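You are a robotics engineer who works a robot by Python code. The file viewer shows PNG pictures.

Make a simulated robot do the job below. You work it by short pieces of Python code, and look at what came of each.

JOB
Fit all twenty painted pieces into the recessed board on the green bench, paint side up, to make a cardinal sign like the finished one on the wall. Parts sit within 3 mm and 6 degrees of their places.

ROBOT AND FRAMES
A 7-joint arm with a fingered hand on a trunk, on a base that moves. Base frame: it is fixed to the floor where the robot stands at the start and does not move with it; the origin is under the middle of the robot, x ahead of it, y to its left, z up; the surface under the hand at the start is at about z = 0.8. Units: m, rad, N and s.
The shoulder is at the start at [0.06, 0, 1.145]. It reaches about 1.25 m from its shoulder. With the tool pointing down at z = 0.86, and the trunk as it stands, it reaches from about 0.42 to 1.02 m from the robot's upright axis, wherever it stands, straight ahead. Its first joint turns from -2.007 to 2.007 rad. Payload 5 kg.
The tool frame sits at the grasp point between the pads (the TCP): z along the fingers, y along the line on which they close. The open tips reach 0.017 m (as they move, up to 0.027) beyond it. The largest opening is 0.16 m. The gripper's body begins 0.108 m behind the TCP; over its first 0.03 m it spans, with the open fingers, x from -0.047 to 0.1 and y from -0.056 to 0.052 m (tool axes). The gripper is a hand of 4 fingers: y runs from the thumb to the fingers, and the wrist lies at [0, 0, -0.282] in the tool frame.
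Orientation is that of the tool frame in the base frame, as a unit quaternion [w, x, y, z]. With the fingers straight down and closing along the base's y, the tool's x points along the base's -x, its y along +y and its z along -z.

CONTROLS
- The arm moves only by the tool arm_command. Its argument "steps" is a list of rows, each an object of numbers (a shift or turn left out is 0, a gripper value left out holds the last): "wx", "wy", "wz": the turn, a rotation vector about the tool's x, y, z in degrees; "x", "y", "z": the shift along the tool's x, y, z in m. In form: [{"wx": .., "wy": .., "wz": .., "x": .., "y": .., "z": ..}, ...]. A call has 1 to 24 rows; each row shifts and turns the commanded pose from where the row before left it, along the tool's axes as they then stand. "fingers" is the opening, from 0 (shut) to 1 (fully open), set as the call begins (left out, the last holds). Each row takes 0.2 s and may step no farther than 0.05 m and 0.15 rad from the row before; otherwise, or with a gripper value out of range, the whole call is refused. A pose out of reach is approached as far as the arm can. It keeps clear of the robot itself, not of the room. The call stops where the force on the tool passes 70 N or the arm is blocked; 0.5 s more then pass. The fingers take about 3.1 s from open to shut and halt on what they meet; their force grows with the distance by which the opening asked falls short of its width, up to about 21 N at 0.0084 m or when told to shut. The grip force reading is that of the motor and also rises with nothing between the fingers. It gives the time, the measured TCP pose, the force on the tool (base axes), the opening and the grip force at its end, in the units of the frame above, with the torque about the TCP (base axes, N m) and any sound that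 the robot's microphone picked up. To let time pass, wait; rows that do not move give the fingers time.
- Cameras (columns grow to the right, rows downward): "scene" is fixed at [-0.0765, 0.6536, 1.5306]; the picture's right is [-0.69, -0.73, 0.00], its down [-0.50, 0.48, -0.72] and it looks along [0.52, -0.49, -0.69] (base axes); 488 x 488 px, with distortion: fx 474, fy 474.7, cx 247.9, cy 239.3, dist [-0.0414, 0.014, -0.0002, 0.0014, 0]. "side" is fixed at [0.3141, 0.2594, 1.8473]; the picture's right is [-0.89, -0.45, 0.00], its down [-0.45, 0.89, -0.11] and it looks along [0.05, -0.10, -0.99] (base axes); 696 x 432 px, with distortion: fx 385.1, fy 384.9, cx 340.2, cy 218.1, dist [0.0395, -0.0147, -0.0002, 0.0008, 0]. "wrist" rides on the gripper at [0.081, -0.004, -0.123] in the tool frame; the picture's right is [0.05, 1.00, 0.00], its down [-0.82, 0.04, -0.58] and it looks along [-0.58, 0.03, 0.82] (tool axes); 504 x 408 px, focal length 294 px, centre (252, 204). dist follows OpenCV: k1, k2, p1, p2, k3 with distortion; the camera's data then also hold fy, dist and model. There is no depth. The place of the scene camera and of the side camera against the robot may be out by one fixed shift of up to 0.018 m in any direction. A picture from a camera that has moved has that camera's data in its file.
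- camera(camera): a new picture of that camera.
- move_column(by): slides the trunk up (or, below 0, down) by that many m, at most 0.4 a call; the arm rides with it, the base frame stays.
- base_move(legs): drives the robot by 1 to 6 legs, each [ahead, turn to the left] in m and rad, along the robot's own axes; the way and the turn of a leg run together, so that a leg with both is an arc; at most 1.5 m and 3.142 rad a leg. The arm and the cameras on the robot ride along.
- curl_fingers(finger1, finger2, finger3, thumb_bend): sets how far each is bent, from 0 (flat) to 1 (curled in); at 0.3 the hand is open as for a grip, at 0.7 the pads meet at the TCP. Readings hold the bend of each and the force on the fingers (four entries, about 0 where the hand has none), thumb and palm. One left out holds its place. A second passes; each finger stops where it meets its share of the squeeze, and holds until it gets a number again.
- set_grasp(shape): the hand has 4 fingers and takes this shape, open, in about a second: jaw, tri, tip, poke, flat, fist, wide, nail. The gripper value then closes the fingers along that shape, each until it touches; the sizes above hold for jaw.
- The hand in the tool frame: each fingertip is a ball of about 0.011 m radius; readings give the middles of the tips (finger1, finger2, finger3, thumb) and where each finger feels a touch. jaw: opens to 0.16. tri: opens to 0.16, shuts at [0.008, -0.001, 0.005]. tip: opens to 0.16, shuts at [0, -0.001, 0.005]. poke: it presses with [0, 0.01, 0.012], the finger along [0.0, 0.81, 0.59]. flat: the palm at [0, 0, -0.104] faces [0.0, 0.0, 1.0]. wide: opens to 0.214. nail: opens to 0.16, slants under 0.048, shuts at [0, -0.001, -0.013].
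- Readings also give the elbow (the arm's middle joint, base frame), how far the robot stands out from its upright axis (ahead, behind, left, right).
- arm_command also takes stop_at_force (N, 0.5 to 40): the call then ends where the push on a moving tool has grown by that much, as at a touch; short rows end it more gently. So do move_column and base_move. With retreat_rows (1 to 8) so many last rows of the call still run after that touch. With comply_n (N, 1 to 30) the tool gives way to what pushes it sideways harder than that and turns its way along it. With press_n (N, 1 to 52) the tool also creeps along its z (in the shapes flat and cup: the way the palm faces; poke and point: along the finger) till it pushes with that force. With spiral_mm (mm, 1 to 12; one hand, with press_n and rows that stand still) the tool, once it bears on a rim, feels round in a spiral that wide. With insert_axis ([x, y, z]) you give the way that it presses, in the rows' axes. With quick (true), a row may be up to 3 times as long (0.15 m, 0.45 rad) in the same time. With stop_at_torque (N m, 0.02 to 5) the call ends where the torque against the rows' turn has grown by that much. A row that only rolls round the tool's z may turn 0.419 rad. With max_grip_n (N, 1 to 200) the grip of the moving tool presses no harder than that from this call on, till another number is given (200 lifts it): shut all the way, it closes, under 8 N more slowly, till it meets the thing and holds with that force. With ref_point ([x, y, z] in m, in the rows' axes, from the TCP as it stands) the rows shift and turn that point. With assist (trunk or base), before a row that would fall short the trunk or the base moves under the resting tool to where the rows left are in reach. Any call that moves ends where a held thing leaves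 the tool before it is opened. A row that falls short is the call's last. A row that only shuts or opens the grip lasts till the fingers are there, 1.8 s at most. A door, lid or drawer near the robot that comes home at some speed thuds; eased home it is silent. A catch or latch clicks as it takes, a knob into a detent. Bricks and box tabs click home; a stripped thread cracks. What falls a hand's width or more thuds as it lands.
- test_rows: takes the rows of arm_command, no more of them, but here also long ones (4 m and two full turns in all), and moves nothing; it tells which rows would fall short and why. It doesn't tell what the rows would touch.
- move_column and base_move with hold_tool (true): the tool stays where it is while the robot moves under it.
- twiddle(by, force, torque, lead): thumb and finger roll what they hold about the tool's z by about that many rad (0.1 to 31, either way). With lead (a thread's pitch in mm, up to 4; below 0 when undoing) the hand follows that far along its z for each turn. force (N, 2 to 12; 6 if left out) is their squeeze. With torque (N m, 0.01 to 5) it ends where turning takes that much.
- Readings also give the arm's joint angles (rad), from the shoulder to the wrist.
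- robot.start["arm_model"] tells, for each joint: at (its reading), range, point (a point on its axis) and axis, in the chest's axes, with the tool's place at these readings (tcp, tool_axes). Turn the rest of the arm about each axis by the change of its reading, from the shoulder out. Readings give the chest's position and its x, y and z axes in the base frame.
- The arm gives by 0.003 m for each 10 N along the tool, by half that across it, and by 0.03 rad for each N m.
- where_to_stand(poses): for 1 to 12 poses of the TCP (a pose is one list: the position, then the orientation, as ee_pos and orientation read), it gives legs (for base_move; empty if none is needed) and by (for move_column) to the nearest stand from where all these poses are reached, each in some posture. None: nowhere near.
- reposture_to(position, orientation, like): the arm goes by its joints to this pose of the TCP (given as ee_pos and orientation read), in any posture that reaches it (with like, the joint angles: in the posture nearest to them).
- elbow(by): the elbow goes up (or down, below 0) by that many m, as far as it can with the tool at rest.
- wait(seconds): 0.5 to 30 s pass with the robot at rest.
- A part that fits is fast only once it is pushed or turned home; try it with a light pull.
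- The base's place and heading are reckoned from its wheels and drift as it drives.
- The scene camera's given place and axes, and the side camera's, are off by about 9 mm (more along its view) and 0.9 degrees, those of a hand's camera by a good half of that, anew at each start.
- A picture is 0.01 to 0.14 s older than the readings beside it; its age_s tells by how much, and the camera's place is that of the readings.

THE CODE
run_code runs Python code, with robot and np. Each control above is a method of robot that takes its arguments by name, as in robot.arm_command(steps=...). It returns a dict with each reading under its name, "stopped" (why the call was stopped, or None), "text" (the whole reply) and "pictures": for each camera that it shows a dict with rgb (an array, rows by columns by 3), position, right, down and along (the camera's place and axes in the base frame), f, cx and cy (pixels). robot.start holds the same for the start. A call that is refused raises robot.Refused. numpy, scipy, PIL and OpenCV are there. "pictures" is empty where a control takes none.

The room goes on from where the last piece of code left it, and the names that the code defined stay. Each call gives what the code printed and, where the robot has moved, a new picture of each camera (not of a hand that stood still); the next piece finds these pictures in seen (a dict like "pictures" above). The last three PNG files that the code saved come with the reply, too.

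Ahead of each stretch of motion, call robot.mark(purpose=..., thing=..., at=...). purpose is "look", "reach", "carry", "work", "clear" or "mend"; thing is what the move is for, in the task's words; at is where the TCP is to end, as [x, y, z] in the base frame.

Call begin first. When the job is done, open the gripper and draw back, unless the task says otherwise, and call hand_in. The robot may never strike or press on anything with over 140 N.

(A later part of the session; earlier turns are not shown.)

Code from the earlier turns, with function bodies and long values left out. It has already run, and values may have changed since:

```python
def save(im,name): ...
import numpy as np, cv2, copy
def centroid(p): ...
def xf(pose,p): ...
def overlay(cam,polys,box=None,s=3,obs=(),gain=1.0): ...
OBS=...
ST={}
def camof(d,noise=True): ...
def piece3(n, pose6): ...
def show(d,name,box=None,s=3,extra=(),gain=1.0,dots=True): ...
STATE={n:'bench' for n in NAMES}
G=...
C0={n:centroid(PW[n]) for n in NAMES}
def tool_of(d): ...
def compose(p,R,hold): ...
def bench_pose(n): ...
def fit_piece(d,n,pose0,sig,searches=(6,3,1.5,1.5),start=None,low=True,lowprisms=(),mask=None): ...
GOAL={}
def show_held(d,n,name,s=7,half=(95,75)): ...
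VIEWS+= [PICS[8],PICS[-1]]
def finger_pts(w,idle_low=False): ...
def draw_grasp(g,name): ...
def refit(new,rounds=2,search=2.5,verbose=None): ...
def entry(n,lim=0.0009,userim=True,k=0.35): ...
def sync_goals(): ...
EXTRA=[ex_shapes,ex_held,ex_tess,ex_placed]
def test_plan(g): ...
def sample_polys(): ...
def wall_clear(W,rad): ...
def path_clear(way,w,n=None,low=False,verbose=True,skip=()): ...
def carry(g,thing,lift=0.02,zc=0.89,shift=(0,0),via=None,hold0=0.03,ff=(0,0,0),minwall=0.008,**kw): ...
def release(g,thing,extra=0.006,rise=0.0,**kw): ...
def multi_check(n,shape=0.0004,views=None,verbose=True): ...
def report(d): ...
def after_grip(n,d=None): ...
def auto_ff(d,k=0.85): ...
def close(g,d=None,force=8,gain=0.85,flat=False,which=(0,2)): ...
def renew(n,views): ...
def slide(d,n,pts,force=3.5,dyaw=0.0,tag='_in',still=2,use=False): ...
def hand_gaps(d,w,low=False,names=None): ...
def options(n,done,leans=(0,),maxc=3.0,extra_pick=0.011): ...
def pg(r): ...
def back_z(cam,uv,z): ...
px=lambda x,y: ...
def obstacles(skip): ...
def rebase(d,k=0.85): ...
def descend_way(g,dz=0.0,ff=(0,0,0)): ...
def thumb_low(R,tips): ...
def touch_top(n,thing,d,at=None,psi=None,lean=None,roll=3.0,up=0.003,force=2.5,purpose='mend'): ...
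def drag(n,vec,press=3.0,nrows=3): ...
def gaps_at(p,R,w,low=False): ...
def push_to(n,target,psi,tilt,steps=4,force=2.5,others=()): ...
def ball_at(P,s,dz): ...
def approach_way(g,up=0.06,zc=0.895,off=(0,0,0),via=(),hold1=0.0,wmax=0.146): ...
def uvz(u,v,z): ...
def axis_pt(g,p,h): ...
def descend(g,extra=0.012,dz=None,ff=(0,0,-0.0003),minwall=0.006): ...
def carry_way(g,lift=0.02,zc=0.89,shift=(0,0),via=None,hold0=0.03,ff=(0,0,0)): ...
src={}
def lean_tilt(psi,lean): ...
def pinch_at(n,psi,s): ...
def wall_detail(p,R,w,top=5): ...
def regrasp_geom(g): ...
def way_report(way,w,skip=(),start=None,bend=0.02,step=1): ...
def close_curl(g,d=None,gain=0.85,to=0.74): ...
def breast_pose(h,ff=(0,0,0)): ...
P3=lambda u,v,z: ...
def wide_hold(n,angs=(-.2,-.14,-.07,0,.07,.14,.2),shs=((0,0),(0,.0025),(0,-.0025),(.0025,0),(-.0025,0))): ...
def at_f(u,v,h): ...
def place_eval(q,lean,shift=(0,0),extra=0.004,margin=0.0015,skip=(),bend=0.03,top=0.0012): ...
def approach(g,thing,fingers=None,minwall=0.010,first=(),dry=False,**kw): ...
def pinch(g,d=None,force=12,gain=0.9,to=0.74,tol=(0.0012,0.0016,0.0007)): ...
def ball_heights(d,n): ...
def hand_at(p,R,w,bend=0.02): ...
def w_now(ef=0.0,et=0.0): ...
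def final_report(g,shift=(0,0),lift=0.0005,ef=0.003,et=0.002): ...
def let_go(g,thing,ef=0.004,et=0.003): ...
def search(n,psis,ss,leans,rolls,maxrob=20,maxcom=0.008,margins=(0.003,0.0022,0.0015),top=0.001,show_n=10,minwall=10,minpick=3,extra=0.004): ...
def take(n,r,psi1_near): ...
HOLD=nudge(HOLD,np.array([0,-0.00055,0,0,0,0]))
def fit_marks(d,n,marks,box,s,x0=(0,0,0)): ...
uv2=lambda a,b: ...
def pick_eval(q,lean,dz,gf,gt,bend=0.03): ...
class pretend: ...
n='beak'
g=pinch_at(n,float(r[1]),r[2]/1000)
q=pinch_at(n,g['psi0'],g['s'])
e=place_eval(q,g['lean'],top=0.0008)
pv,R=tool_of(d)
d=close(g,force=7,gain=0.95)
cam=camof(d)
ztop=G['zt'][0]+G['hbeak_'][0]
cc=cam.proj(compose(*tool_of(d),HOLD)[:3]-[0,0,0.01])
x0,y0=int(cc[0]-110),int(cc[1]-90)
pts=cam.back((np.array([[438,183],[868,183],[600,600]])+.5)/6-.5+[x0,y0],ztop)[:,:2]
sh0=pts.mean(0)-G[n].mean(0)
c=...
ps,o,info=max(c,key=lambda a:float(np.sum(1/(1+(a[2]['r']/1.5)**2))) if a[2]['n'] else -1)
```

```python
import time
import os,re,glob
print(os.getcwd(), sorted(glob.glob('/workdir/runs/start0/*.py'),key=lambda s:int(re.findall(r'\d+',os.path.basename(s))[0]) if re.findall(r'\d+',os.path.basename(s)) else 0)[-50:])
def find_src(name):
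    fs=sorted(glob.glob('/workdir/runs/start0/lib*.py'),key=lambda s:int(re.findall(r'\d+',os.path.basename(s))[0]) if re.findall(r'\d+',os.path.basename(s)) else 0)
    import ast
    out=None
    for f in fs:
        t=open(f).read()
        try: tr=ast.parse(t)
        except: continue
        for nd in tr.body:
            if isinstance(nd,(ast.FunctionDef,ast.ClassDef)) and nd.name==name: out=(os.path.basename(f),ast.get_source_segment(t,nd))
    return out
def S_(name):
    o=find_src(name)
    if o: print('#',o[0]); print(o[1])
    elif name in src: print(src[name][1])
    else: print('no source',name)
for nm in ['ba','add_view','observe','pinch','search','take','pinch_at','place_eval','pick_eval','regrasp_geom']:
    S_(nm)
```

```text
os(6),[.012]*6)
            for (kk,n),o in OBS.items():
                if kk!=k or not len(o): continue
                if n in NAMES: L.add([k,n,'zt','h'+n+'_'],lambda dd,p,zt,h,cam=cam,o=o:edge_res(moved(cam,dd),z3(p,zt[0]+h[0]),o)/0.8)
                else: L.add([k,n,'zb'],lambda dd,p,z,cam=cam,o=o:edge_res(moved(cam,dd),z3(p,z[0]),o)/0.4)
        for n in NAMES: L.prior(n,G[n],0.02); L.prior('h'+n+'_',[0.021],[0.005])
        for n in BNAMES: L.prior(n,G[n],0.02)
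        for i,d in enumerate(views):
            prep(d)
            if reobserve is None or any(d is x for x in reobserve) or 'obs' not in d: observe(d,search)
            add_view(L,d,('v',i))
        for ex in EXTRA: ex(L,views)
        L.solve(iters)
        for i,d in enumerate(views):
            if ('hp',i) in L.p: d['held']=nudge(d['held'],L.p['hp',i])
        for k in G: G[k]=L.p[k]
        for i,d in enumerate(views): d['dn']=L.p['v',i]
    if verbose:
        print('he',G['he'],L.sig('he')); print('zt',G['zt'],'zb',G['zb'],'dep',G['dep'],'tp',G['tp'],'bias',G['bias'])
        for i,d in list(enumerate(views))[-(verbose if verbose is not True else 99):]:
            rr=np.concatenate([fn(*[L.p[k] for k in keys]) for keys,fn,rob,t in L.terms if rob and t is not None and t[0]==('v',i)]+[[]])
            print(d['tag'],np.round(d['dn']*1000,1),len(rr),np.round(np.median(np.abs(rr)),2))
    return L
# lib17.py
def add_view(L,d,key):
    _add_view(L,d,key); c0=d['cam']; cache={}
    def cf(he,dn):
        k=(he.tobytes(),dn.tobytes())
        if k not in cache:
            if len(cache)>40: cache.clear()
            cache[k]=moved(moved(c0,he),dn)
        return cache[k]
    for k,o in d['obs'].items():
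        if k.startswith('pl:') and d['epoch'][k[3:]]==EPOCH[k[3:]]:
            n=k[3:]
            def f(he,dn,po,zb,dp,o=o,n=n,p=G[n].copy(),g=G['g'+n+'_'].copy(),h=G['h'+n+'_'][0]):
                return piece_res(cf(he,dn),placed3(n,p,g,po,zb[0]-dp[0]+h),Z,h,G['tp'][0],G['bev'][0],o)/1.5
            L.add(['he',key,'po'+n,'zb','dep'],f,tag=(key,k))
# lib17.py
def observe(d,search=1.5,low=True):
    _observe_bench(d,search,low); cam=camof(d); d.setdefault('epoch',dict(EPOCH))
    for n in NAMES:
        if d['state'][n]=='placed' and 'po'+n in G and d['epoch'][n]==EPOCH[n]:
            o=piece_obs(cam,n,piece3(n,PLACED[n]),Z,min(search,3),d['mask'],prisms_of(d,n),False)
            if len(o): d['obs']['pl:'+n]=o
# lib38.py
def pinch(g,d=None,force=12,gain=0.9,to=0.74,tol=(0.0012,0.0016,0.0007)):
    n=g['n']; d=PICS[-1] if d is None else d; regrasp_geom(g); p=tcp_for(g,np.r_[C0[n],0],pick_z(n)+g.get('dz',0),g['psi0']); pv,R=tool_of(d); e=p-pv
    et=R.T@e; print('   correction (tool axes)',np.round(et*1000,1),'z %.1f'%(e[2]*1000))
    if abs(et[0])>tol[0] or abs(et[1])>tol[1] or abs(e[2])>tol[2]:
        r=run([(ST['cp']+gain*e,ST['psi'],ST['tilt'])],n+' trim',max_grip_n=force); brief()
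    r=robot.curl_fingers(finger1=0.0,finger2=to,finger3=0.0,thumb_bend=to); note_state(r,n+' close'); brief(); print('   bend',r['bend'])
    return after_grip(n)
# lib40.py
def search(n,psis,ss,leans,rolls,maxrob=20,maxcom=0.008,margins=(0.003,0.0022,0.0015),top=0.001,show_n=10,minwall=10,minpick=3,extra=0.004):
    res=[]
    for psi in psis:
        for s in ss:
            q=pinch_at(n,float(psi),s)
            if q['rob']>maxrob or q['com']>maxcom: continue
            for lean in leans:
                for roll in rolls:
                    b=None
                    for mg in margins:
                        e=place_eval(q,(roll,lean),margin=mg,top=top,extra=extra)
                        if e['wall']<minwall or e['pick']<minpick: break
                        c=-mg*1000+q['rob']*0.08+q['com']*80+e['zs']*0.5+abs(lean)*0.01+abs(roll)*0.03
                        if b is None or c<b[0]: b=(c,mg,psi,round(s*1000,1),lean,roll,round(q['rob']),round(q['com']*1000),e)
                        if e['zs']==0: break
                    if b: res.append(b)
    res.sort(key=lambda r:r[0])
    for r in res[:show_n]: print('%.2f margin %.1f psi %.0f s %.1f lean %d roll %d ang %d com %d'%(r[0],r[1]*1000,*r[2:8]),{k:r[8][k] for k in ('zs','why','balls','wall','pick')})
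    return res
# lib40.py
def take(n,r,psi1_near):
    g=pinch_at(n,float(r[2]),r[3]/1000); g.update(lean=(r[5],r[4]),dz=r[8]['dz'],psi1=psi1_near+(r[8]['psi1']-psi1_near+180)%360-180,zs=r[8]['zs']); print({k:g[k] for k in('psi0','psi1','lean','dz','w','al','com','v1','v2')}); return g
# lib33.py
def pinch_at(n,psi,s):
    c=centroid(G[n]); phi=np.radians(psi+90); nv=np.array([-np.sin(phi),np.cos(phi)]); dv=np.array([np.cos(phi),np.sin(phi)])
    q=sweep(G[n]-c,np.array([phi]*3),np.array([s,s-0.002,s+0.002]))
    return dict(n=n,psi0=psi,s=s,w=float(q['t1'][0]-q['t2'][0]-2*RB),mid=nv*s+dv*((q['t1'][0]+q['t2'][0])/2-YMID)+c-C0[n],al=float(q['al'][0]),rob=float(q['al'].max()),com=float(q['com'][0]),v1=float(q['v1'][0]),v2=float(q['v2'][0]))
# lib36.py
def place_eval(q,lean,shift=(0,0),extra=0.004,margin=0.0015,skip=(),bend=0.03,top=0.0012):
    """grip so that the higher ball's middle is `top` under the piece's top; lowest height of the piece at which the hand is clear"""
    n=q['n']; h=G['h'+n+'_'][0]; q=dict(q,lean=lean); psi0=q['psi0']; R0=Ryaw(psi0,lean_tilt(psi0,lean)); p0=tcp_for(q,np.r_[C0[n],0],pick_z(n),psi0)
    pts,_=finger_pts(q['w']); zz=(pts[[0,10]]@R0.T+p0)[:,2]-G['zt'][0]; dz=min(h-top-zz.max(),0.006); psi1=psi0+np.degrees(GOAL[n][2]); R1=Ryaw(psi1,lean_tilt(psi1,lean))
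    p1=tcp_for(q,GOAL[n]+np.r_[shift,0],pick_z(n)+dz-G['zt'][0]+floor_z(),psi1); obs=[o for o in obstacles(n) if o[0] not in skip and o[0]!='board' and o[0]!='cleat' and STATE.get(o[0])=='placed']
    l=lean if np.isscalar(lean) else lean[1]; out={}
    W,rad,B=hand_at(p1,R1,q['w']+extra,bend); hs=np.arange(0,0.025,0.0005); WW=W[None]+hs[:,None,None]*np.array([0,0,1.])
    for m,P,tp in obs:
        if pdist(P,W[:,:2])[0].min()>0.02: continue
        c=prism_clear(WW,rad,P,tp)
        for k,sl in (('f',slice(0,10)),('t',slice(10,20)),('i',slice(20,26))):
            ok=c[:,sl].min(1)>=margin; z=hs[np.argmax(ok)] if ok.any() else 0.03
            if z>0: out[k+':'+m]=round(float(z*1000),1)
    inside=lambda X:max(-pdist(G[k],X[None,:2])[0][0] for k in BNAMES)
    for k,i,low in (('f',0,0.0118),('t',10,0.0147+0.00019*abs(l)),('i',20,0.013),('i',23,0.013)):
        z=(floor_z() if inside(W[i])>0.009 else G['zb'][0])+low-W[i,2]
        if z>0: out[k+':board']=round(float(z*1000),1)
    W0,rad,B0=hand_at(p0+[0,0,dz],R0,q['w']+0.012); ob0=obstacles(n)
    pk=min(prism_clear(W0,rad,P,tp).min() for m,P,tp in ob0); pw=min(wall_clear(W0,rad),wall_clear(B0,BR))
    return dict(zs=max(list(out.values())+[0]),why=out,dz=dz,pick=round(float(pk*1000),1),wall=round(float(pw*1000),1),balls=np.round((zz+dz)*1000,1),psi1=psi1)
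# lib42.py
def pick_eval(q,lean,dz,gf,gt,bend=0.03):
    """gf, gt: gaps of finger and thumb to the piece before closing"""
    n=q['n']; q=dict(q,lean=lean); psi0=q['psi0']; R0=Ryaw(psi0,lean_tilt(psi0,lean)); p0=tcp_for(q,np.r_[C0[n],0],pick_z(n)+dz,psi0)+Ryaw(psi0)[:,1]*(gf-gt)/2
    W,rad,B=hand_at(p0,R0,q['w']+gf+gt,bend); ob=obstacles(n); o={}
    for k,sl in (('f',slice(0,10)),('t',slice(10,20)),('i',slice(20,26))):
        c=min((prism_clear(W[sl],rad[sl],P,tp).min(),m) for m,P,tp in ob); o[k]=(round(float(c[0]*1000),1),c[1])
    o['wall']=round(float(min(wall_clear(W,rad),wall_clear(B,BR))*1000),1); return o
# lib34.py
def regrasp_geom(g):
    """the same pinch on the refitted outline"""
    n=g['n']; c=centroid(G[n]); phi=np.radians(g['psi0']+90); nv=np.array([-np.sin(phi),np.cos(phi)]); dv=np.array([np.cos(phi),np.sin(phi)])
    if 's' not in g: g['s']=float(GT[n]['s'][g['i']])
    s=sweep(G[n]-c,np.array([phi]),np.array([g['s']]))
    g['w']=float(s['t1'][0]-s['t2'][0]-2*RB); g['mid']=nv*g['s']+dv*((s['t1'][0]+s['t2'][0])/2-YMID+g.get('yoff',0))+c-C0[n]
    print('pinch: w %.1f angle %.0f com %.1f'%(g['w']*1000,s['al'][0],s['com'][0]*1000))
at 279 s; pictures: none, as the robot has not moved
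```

```python
for nm in ['ba','ex_shapes','ex_tess','sync_goals','approach_way','plan','run','tcp_for','pick_z','test_plan','path_clear','rebase','sweep']:
    S_(nm)
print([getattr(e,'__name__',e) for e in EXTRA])
```

```text
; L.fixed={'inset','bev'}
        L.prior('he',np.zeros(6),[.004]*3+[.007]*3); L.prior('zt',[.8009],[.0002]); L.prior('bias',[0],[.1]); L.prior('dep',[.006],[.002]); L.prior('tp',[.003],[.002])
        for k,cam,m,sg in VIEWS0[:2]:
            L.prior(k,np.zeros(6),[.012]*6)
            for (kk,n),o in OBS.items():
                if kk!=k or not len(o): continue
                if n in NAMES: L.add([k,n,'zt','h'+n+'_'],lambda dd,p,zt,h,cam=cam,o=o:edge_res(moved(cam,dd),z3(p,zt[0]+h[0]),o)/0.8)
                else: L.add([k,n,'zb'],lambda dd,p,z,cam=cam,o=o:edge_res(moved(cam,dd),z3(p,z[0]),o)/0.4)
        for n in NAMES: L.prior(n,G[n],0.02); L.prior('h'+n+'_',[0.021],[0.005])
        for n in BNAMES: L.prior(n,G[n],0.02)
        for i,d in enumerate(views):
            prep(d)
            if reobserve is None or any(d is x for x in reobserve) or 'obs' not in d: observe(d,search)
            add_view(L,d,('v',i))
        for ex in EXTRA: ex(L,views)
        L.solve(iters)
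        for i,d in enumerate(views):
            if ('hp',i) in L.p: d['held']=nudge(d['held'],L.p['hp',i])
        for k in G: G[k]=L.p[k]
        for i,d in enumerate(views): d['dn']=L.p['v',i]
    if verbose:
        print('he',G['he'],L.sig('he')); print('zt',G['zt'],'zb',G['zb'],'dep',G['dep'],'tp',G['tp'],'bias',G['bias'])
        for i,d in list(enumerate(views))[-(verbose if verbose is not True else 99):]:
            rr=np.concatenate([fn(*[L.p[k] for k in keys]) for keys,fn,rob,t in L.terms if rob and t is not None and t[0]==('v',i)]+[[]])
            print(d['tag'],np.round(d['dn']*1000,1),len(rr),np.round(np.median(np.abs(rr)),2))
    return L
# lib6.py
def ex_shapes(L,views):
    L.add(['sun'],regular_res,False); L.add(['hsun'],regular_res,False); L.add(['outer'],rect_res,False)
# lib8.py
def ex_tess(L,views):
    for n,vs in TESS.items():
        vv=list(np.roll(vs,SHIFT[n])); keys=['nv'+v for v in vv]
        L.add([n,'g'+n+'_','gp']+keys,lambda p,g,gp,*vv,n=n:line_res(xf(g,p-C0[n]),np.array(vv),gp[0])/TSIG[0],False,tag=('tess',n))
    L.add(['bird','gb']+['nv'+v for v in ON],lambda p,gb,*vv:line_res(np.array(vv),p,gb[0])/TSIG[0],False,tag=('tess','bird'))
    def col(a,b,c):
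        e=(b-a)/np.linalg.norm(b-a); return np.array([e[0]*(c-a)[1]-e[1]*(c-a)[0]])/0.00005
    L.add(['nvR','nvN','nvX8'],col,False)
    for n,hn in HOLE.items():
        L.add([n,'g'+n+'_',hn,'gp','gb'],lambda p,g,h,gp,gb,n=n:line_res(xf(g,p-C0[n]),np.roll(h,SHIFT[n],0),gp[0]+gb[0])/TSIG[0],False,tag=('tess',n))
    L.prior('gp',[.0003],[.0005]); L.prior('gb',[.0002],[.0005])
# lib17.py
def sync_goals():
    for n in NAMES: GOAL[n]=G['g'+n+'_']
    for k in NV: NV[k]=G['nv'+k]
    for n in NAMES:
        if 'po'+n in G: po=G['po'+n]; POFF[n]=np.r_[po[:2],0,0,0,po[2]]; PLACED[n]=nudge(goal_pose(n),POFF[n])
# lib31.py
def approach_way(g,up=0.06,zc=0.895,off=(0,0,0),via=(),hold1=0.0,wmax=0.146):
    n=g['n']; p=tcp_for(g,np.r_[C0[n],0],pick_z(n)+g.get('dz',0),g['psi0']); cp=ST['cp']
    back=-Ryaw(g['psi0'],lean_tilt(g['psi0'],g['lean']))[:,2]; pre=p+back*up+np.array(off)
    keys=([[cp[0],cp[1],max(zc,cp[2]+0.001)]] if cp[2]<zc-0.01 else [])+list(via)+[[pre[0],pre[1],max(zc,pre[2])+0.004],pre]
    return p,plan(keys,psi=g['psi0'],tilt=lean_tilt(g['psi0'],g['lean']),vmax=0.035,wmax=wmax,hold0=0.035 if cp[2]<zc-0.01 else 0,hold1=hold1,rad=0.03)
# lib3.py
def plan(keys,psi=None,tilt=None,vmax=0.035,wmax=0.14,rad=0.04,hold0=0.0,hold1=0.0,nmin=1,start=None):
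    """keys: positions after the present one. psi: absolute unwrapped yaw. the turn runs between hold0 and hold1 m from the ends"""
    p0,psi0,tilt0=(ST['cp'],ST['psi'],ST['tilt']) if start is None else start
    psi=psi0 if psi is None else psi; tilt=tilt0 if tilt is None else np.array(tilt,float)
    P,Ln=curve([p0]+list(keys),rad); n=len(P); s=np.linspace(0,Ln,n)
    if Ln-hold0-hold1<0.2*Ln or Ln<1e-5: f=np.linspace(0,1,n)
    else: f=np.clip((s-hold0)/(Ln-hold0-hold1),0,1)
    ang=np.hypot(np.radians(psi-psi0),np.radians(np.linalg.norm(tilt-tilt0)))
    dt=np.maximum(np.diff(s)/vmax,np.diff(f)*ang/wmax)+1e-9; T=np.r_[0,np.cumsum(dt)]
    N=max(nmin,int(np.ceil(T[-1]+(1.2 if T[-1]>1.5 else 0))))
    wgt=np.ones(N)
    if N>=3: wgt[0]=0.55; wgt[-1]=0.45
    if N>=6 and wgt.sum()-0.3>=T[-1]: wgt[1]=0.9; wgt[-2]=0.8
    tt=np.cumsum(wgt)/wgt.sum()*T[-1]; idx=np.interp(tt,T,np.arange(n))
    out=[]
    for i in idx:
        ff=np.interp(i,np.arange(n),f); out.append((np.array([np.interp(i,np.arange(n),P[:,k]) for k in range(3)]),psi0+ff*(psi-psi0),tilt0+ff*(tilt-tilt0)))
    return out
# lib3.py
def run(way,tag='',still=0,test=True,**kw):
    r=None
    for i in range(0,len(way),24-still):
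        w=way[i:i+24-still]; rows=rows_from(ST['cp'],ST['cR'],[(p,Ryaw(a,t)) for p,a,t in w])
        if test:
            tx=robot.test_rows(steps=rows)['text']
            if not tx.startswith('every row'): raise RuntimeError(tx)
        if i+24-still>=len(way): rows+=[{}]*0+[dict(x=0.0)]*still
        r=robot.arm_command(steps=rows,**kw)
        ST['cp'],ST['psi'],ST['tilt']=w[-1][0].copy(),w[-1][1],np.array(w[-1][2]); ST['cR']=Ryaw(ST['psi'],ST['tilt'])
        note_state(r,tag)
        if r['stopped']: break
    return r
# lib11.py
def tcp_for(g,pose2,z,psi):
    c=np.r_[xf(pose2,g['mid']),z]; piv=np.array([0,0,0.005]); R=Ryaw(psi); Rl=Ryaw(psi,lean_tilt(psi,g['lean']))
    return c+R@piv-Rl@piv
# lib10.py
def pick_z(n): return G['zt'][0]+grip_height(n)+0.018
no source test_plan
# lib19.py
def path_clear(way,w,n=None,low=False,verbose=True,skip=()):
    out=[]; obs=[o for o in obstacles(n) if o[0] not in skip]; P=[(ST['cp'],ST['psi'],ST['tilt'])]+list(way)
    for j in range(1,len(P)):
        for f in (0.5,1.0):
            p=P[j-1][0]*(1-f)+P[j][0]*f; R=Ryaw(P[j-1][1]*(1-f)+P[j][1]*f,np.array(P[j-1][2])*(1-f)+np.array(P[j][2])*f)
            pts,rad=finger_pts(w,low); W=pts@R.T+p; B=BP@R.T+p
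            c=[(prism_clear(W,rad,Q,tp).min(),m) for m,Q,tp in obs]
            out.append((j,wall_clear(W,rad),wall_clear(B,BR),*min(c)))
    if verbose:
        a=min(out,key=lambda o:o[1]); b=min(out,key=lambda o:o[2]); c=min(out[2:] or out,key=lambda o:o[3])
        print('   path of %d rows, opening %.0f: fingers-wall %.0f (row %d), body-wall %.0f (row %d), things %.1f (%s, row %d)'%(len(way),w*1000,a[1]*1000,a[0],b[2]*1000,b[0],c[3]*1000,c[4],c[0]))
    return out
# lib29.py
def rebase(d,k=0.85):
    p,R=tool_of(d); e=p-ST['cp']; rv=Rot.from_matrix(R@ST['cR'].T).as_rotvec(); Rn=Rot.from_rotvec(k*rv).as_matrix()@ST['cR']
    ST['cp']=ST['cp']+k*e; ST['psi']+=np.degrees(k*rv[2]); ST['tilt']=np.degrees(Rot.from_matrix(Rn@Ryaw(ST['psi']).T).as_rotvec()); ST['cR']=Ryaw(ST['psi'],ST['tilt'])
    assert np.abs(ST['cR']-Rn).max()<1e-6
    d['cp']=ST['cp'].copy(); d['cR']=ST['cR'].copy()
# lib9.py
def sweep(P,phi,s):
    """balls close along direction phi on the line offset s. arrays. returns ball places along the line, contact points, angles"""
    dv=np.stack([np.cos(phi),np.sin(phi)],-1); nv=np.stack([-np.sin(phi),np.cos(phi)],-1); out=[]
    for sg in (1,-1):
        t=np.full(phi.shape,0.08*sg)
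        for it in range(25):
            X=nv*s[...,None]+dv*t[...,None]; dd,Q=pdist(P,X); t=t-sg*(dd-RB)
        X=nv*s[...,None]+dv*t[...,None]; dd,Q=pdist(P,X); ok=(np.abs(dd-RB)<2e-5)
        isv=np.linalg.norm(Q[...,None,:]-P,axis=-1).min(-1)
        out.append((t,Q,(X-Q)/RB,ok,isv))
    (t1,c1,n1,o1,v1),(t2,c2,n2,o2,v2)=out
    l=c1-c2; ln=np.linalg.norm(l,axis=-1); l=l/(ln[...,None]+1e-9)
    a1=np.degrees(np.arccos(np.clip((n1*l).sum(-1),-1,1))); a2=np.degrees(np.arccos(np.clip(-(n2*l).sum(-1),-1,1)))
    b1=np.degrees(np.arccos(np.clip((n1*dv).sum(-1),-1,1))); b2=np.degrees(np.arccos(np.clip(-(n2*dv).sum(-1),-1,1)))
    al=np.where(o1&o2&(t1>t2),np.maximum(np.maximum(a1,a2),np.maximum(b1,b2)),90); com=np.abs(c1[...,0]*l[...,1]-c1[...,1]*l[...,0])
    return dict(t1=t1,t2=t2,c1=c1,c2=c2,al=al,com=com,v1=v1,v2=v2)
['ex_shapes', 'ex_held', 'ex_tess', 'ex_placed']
at 279 s; pictures: none, as the robot has not moved
```

```python
print(d['tag'], ps, info['x'] if isinstance(info,dict) else info)
print(G['beak'],C0['beak'],G['gbeak_'],GOAL['beak'],G['hbeak_'])
print(ST)
print([ (v['tag']) for v in VIEWS])
print([k for k in OBS if k[1]=='beak'])
from PIL import Image
Image.fromarray(d['rgb']).resize((1008,816),Image.LANCZOS).save('a.png') if 'rgb' in d else print(d.keys())
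```

```text
beak_slid [ 0.3434  0.5295  0.8245 -0.     -0.     -0.0832] [ 0.012  -0.0187  0.     -0.     -0.     -0.0832]
[[0.3293 0.5306]
 [0.3537 0.5477]
 [0.3239 0.5695]] [0.3314 0.5482] [0.5373 0.2107 3.1309] [0.5373 0.2107 3.1309] [0.0236]
{'cp': array([0.3359, 0.5542, 0.8267]), 'psi': np.float64(-240.0), 'tilt': array([1.9641, 4.5981, 0.    ]), 'cR': array([[ 0.4972, -0.8639, -0.0801],
       [-0.8648, -0.5009,  0.0342],
       [-0.0697,  0.0523, -0.9962]]), 'r': {'stopped': None, 'text': "t: 278.7\nee_pos: [0.3348, 0.5533, 0.8283]\norientation: [0.004, 0.863, -0.503, -0.041]\nft_force: [-0.7, -0.7, -0.5]\nmean force: [-0.25, -0.21, -0.55]\nwrist_torque: [-0.02, -0.01, 0.0]\ngrip_width: 0.0001\ngripper_force: 0.1\nshape: tip\nbend: [0.03, 0.71, 0.01, 0.69]\nfinger forces: [0.1, 0.0, 0.1, 0.0, 0.0, 0.0]\nfingertips: [[0.03, 0.1226, -0.0121], [0.0002, 0.0079, 0.0078], [-0.0296, 0.1246, -0.0153], [0.0005, -0.0144, 0.0044]]\njoint angles: [-0.209, 1.792, 1.201, 1.763, 1.325, -1.196, 1.525]\nelbow: [0.5275, 0.1391, 1.2603]\njoints allow a turn about the tool's z of: [1.396, -4.538]\ntrunk travel left (down, up): [-0.741, 0.249]\nrobot x, y, heading: [0.0001, 0.001, -0.005]\nstands out: [0.608, 0.31, 0.606, 0.35]\nchest position: [0.0005, -0.0002, 1.3842]\nchest axes: [[1.0, 0.0, -0.0001], [0.0, 1.0, -0.0003], [0.0001, 0.0003, 1.0]]", 't': 278.7, 'ee_pos': [0.3348, 0.5533, 0.8283], 'orientation': [0.004, 0.863, -0.503, -0.041], 'ft_force': [-0.7, -0.7, -0.5], 'mean force': [-0.25, -0.21, -0.55], 'wrist_torque': [-0.02, -0.01, 0.0], 'grip_width': 0.0001, 'gripper_force': 0.1, 'shape': 'tip', 'bend': [0.03, 0.71, 0.01, 0.69], 'finger forces': [0.1, 0.0, 0.1, 0.0, 0.0, 0.0], 'fingertips': [[0.03, 0.1226, -0.0121], [0.0002, 0.0079, 0.0078], [-0.0296, 0.1246, -0.0153], [0.0005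, -0.0144, 0.0044]], 'joint angles': [-0.209, 1.792, 1.201, 1.763, 1.325, -1.196, 1.525], 'elbow': [0.5275, 0.1391, 1.2603], "joints allow a turn about the tool's z of": [1.396, -4.538], 'trunk travel left (down, up)': [-0.741, 0.249], 'robot x, y, heading': [0.0001, 0.001, -0.005], 'stands out': [0.608, 0.31, 0.606, 0.35], 'chest position': [0.0005, -0.0002, 1.3842], 'chest axes': [[1.0, 0.0, -0.0001], [0.0, 1.0, -0.0003], [0.0001, 0.0003, 1.0]], 'pictures': {}}, 'p': array([0.3348, 0.5533, 0.8283]), 'R': array([[ 0.4904, -0.8683, -0.0748],
       [-0.869 , -0.4937,  0.0344],
       [-0.0668,  0.0482, -0.9966]]), 'tips': array([[ 0.03  ,  0.1226, -0.0121],
       [ 0.0002,  0.0079,  0.0078],
       [-0.0296,  0.1246, -0.0153],
       [ 0.0005, -0.0144,  0.0044]])}
['start2', 'sun_pre', 'sun_touch', 'sun_grip', 'sun_mid', 'sun_hover2', 'sun_near', 'sun_done', 'branchL_pre', 'branchL_low', 'branchL_mid', 'branchL_hover', 'branchL_free', 'tailM_pre', 'tailM_low', 'tailM_hover', 'tailM_free', 'tailR_pre', 'tailR_low', 'tailR_hover', 'tailR_free', 'rump_pre', 'rump_low', 'rump_hover', 'rump_free', 'belly2_pre', 'belly2_low', 'belly2_hover', 'belly2_free', 'belly1_pre', 'belly1_low', 'belly1_hover', 'belly1_free', 'wingM_pre', 'wingM_low', 'wingM_hover', 'wingM_free', 'forehead_pre', 'forehead_low', 'forehead_hover', 'forehead_free', 'wingR_pre', 'wingR_low', 'wingR_hover', 'wingR_push', 'crest_pre', 'crest_low', 'crest_hover', 'crest_free', 'breast_pre', 'breast_low', 'breast_hover', 'breast_free', 'breast_push', 'back_pre', 'back_low', 'back_hover', 'back_free', 'cheek_pre', 'cheek_low', 'cheek_hover', 'cheek_free', 'wingD_pre', 'wingD_low', 'wingD_hover', 'mask_pre', 'mask_low', 'mask_hover', 'mask_free2', 'beak_pre', 'beak_low']
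[('S', 'beak'), ('D', 'beak')]
dict_keys(['tag', 'cam', 'p', 'R', 'tips', 'cp', 'cR', 'w', 'bend', 'dn', 'state', 'held', 'mask', 'obs', 'epoch', 'fit', 'sig', 'tmask', 'clut', 'hobs'])
at 279 s; pictures: none, as the robot has not moved
```

```python
S_('xf'); S_('show'); S_('overlay'); S_('carry'); S_('carry_way'); S_('let_go'); S_('release'); S_('slide'); S_('go_near'); S_('entry')
BEAK_OLD=dict(P=G['beak'].copy(),c=C0['beak'].copy(),g=G['gbeak_'].copy(),obs={k:OBS[k] for k in OBS if k[1]=='beak'})
c=C0['beak'].copy(); yw=-0.075
G['beak']=xf(np.r_[c+[0.012,-0.0187],yw],G['beak']-c); C0['beak']=c+[0.012,-0.0187]; G['gbeak_']=G['gbeak_']-np.array([0,0,yw]); sync_goals()
for k in list(OBS):
    if k[1]=='beak': del OBS[k]
for v in VIEWS:
    print(v['tag'],[k for k in v['obs'] if 'beak' in k],end='; ')
    for k in [k for k in v['obs'] if 'beak' in k]: del v['obs'][k]
EL=np.linalg.norm(np.roll(BEAK_OLD['P'],-1,0)-BEAK_OLD['P'],axis=1); HB=G['hbeak_'].copy(); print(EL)
def ex_beak(L,views):
    L.add(['beak'],lambda p:(np.linalg.norm(np.roll(p,-1,0)-p,axis=1)-EL)/0.0002,False); L.prior('hbeak_',HB,[0.0002])
EXTRA.append(ex_beak)
```

```text
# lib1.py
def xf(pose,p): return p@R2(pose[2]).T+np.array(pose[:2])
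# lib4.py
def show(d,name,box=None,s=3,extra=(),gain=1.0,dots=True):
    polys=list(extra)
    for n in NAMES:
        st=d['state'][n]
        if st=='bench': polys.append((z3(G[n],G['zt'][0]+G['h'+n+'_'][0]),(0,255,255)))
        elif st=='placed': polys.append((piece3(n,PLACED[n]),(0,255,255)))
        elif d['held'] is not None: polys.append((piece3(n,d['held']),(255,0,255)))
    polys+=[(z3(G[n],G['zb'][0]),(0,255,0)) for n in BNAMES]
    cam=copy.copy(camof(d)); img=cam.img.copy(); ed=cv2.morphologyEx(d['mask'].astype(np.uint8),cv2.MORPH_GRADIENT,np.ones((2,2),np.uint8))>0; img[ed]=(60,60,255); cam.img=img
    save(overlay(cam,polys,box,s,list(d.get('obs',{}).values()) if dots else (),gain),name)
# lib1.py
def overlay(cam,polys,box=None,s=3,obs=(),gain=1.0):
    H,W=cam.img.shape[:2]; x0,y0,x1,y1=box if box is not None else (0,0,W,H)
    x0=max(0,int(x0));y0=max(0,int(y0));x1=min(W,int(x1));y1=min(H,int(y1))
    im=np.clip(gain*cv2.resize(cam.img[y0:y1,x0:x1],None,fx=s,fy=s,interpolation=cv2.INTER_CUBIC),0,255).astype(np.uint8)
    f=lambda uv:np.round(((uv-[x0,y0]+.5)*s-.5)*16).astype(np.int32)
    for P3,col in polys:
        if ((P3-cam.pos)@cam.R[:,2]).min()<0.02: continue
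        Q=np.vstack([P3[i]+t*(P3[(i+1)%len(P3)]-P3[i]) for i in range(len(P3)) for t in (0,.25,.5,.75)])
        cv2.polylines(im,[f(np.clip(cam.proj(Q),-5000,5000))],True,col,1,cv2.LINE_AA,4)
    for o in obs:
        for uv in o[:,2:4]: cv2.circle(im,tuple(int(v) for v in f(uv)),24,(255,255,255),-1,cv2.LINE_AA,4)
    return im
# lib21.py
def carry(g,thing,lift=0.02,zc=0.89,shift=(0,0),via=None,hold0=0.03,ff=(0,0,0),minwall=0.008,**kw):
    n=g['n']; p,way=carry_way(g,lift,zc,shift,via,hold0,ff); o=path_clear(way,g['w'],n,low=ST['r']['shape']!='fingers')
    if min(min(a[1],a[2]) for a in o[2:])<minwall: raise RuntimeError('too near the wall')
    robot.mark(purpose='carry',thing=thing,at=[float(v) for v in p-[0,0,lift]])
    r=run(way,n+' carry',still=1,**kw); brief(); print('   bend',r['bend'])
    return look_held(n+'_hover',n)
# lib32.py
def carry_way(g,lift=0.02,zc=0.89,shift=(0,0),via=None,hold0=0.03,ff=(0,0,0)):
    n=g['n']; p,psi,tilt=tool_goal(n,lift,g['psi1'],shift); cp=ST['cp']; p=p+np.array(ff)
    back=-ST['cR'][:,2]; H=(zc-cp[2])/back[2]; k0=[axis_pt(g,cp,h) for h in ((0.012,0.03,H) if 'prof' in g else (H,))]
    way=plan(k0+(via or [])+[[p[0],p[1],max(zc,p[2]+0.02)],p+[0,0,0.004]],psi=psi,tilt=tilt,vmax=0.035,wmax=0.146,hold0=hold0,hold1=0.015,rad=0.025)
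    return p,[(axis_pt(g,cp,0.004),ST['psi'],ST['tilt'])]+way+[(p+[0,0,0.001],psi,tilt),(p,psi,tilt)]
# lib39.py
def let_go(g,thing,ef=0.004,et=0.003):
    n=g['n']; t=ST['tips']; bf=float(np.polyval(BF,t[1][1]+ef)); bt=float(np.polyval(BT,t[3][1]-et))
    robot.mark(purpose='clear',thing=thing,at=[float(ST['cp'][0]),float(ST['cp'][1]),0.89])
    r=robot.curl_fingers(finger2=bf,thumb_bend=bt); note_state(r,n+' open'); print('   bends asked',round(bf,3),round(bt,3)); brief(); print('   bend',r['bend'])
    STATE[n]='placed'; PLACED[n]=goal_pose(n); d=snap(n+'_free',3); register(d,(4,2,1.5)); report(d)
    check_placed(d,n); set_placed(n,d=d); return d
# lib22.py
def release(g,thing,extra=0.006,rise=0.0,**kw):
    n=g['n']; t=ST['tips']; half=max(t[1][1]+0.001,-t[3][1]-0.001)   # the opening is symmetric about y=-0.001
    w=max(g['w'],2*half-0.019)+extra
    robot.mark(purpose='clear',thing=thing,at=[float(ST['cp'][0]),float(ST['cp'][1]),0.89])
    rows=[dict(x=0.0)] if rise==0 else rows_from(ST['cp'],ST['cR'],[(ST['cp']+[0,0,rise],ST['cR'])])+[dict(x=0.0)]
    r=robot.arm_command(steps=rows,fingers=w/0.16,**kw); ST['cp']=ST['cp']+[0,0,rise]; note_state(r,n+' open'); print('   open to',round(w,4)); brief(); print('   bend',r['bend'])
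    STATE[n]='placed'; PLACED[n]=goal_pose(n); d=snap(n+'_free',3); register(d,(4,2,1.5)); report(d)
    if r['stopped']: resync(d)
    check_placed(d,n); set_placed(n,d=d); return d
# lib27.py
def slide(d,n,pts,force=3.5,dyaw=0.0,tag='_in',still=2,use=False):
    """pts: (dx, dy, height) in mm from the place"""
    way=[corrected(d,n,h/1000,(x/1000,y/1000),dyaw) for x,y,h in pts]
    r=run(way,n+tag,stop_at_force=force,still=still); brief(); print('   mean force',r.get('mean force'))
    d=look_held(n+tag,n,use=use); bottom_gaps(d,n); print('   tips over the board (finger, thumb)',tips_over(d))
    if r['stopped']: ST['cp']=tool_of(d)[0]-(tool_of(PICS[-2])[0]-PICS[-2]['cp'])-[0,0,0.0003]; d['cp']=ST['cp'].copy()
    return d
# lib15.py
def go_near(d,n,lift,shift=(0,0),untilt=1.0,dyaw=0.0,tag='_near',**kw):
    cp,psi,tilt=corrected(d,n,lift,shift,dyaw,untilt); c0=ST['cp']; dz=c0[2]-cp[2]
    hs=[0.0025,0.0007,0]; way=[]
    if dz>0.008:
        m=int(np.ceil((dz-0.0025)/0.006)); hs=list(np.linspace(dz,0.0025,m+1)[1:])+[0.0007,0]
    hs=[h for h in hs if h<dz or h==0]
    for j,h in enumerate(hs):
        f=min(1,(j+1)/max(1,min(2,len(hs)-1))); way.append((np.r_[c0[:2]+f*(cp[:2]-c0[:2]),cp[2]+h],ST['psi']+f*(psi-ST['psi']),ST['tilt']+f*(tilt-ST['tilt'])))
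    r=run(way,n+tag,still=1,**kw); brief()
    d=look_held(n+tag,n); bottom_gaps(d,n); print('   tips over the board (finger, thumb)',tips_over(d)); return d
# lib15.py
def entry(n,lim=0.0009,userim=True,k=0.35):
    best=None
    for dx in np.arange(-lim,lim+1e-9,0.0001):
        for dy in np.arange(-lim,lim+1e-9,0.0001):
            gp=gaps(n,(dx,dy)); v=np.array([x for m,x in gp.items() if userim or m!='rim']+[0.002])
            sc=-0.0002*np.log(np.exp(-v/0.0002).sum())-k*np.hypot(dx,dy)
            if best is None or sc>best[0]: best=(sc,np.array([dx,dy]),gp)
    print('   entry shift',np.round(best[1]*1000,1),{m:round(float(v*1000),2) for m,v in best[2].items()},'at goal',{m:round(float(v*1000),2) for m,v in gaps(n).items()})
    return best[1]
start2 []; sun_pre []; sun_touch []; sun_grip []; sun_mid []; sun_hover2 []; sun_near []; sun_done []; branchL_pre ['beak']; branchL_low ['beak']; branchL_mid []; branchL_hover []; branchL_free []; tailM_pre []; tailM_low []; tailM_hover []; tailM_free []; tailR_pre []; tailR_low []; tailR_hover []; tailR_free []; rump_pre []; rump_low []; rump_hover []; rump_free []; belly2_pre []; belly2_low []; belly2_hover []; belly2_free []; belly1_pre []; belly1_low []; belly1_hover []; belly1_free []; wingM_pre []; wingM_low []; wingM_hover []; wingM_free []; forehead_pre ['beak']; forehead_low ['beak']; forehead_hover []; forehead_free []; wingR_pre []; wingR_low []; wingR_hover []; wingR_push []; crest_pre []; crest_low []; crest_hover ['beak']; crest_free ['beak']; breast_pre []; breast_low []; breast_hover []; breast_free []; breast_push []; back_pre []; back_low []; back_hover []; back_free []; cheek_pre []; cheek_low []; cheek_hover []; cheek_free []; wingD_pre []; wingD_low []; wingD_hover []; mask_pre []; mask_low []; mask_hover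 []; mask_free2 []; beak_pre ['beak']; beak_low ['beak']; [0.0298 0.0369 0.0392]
at 279 s; pictures: none, as the robot has not moved
```

```python
print(d['state']['beak'],d['held'])
d['state']['beak']='bench'; d['held']=None
L=refit([d],rounds=2,search=2.5)
print(G['beak'],C0['beak'],GOAL['beak'],G['hbeak_'], {k:len(o) for k,o in d['obs'].items()})
show(d,'a.png',s=2,gain=1.2)
```

```text
bench None
he [ 0.0004  0.0035  0.0036  0.0029  0.0042 -0.0016] [0.0001 0.0001 0.0002 0.0003 0.0004 0.0004]
zt [0.8009] zb [0.8173] dep [0.0059] tp [0.0045] bias [0.1462]
beak_slid [-0.1 -0.2 -0.5  3.1 -0.8 -1.1] 68 0.26
gaps [0.0007] [0.0001] worst shape [(1.2, 'bird'), (1.3, 'wingR'), (1.4, 'breast'), (1.6, 'cheek')]
[[0.3399 0.5121]
 [0.3657 0.5272]
 [0.3377 0.5513]] [0.3434 0.5295] [0.5374 0.2107 3.2117] [0.0235] {'beak': 24, 'leafL': 44}
at 279 s; pictures: a.png
```

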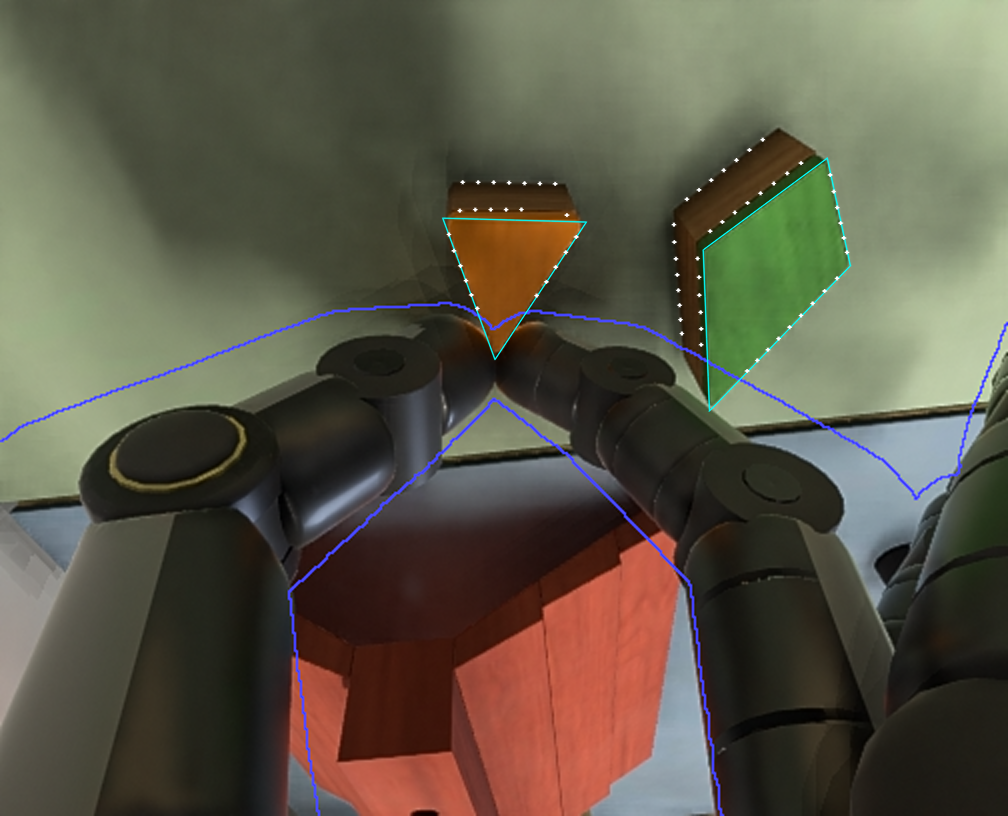

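```python
n='beak'
P=G[n]
cands=[]
for i in range(3):
    a,b,v=P[i],P[(i+1)%3],P[(i+2)%3]; e=(b-a)/np.linalg.norm(b-a); nr=np.array([e[1],-e[0]])
    if (v-a)@nr>0: nr=-nr
    for flip in (0,1):
        dv=nr if not flip else -nr
        psi=np.degrees(np.arctan2(dv[1],dv[0]))-90; psi=(psi+330)%360-330
        nv=np.array([-dv[1],dv[0]]); s=(v-centroid(P))@nv
        q=pinch_at(n,psi,s)
        for roll,lean in ((0,0),(-3,0),(3,0)):
            e_=place_eval(q,(roll,lean),top=0.0,margin=0.0008)
            print('edge',i,'finger on', 'vertex' if flip else 'edge','psi %.1f s %.1f w %.1f al %.0f rob %.0f com %.1f'%(psi,s*1000,q['w']*1000,q['al'],q['rob'],q['com']*1000),roll,lean,{k:e_[k] for k in ('zs','why','balls','wall','pick')},'psi1 %.0f'%e_['psi1'])
S_('draw_grasp'); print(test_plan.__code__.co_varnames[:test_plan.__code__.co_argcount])
```

```text
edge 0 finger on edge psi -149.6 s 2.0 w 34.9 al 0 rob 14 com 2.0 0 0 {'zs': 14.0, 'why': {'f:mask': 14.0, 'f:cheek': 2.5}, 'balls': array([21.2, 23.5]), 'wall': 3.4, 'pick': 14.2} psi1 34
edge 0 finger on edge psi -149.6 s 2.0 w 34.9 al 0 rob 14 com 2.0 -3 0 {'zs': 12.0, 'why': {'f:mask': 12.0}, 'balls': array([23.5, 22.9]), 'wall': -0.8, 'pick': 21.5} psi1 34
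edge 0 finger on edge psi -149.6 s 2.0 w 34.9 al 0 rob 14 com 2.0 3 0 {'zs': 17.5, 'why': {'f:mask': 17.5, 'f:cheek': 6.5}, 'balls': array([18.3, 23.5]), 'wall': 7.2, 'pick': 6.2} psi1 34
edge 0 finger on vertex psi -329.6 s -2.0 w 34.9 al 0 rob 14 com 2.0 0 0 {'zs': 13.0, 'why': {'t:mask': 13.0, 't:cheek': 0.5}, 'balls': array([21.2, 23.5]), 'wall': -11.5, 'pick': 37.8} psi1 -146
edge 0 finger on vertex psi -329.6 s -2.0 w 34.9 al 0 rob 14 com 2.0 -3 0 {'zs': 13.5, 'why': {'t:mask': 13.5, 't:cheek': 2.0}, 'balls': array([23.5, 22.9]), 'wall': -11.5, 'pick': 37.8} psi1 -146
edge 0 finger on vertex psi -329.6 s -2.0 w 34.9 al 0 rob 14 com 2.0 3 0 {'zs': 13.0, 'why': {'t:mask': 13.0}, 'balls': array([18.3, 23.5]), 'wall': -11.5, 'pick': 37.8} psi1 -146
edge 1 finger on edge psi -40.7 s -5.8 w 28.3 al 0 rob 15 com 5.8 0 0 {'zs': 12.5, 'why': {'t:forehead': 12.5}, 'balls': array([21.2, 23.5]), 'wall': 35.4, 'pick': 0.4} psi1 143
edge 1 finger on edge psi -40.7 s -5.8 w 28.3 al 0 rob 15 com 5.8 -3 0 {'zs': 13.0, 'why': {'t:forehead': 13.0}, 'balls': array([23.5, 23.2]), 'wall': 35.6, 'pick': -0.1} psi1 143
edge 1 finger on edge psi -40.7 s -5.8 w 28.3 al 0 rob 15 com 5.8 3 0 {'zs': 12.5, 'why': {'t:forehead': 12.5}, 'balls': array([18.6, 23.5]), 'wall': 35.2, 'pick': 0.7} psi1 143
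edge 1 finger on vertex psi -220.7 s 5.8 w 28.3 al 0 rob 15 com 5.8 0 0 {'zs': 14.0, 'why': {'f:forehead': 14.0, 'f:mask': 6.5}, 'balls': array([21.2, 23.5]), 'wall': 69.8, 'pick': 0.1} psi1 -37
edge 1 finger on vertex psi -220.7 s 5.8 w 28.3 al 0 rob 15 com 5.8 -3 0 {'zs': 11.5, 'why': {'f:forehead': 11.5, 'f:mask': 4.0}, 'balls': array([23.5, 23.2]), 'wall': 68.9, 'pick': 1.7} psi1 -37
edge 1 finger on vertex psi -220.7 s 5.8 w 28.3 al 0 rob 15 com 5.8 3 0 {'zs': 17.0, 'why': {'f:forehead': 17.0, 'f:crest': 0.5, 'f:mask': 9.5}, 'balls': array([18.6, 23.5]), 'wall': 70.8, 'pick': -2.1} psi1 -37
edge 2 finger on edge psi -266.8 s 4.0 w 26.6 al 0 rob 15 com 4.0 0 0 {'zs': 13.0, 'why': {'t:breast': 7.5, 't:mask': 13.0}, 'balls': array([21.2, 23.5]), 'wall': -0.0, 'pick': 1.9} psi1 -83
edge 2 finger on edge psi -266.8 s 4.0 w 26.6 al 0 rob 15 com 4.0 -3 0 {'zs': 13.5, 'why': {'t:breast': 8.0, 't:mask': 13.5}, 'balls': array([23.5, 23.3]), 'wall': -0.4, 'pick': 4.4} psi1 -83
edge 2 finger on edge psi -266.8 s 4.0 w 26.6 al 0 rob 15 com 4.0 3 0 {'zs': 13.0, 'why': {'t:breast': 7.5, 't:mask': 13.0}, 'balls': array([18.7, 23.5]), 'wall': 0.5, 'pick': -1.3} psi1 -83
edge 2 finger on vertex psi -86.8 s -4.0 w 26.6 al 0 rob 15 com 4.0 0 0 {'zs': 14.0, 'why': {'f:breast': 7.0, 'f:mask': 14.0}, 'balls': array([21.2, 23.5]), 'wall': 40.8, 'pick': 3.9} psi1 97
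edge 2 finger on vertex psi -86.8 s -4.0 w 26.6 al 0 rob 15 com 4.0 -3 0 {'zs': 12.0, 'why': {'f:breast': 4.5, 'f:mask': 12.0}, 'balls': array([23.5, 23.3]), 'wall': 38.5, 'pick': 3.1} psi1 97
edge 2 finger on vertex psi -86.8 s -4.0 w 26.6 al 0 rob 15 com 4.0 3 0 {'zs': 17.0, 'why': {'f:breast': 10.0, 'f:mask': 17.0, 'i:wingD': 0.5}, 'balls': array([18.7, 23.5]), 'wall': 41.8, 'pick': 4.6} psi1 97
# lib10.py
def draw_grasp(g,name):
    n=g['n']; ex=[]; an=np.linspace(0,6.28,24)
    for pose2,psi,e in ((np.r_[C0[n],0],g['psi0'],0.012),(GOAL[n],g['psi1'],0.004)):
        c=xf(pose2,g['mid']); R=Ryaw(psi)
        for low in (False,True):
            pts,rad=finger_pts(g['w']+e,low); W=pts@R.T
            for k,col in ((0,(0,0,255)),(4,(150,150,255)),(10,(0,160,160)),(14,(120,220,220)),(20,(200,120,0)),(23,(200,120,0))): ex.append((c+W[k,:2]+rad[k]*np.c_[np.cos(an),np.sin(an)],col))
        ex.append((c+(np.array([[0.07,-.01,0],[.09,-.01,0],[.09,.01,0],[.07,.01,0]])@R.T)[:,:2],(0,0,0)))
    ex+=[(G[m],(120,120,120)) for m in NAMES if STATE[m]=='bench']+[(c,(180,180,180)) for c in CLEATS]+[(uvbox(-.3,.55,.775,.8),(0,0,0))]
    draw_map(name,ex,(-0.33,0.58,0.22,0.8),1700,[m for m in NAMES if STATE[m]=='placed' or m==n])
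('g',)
at 279 s; pictures: none, as the robot has not moved
```

```python
g=pinch_at(n,-149.6,0.002); g.update(lean=(-3,0),dz=0.0,psi1=34.4)
draw_grasp(g,'a.png')
S_('wall_clear'); S_('lean_tilt'); S_('hand_at'); S_('finger_pts'); S_('obstacles')
import dis
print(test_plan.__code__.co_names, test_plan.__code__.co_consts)
Image.fromarray(seen['side']['rgb']).resize((1392,864),Image.LANCZOS).save('b.png')
Image.fromarray(seen['scene']['rgb']).resize((976,976),Image.LANCZOS).save('c.png')
```

```text
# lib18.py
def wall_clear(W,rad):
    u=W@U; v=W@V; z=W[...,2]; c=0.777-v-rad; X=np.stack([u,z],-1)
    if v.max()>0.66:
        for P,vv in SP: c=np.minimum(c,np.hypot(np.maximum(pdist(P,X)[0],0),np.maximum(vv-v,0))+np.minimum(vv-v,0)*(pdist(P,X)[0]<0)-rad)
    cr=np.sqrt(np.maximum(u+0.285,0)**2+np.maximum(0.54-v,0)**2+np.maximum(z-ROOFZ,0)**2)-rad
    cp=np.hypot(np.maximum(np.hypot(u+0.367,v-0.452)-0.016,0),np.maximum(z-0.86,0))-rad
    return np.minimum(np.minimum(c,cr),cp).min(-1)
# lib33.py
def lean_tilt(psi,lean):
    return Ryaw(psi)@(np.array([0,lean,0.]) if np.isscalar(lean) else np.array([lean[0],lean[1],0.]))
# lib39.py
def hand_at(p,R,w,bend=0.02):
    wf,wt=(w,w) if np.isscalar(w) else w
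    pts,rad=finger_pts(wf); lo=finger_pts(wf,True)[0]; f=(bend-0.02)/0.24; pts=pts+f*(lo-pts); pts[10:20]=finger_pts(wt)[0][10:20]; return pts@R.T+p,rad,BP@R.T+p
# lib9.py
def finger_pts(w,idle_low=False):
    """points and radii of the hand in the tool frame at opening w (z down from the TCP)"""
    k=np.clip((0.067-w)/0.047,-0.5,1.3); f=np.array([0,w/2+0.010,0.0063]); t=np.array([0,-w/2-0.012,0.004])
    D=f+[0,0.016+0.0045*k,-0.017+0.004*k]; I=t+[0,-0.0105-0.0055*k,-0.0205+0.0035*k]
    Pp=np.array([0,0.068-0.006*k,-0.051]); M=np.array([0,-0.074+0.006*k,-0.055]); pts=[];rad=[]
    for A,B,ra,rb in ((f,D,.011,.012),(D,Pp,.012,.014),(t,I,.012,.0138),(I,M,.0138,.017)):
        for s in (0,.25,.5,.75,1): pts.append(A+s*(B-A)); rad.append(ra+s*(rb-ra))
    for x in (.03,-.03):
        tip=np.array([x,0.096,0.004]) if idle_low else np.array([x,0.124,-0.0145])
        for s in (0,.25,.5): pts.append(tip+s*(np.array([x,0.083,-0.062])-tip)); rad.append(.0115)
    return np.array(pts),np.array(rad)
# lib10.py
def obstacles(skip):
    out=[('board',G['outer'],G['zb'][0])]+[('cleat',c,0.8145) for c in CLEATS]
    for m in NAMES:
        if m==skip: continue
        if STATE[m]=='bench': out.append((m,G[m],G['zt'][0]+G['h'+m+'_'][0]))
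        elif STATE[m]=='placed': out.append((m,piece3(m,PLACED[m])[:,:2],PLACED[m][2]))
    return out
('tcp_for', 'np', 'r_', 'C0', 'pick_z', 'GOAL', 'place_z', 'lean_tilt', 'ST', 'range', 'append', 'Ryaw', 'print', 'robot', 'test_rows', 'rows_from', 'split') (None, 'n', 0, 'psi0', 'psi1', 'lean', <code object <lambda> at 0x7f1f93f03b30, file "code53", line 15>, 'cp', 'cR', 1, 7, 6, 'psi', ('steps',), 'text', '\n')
at 279 s; pictures: a.png, b.png, c.png
```

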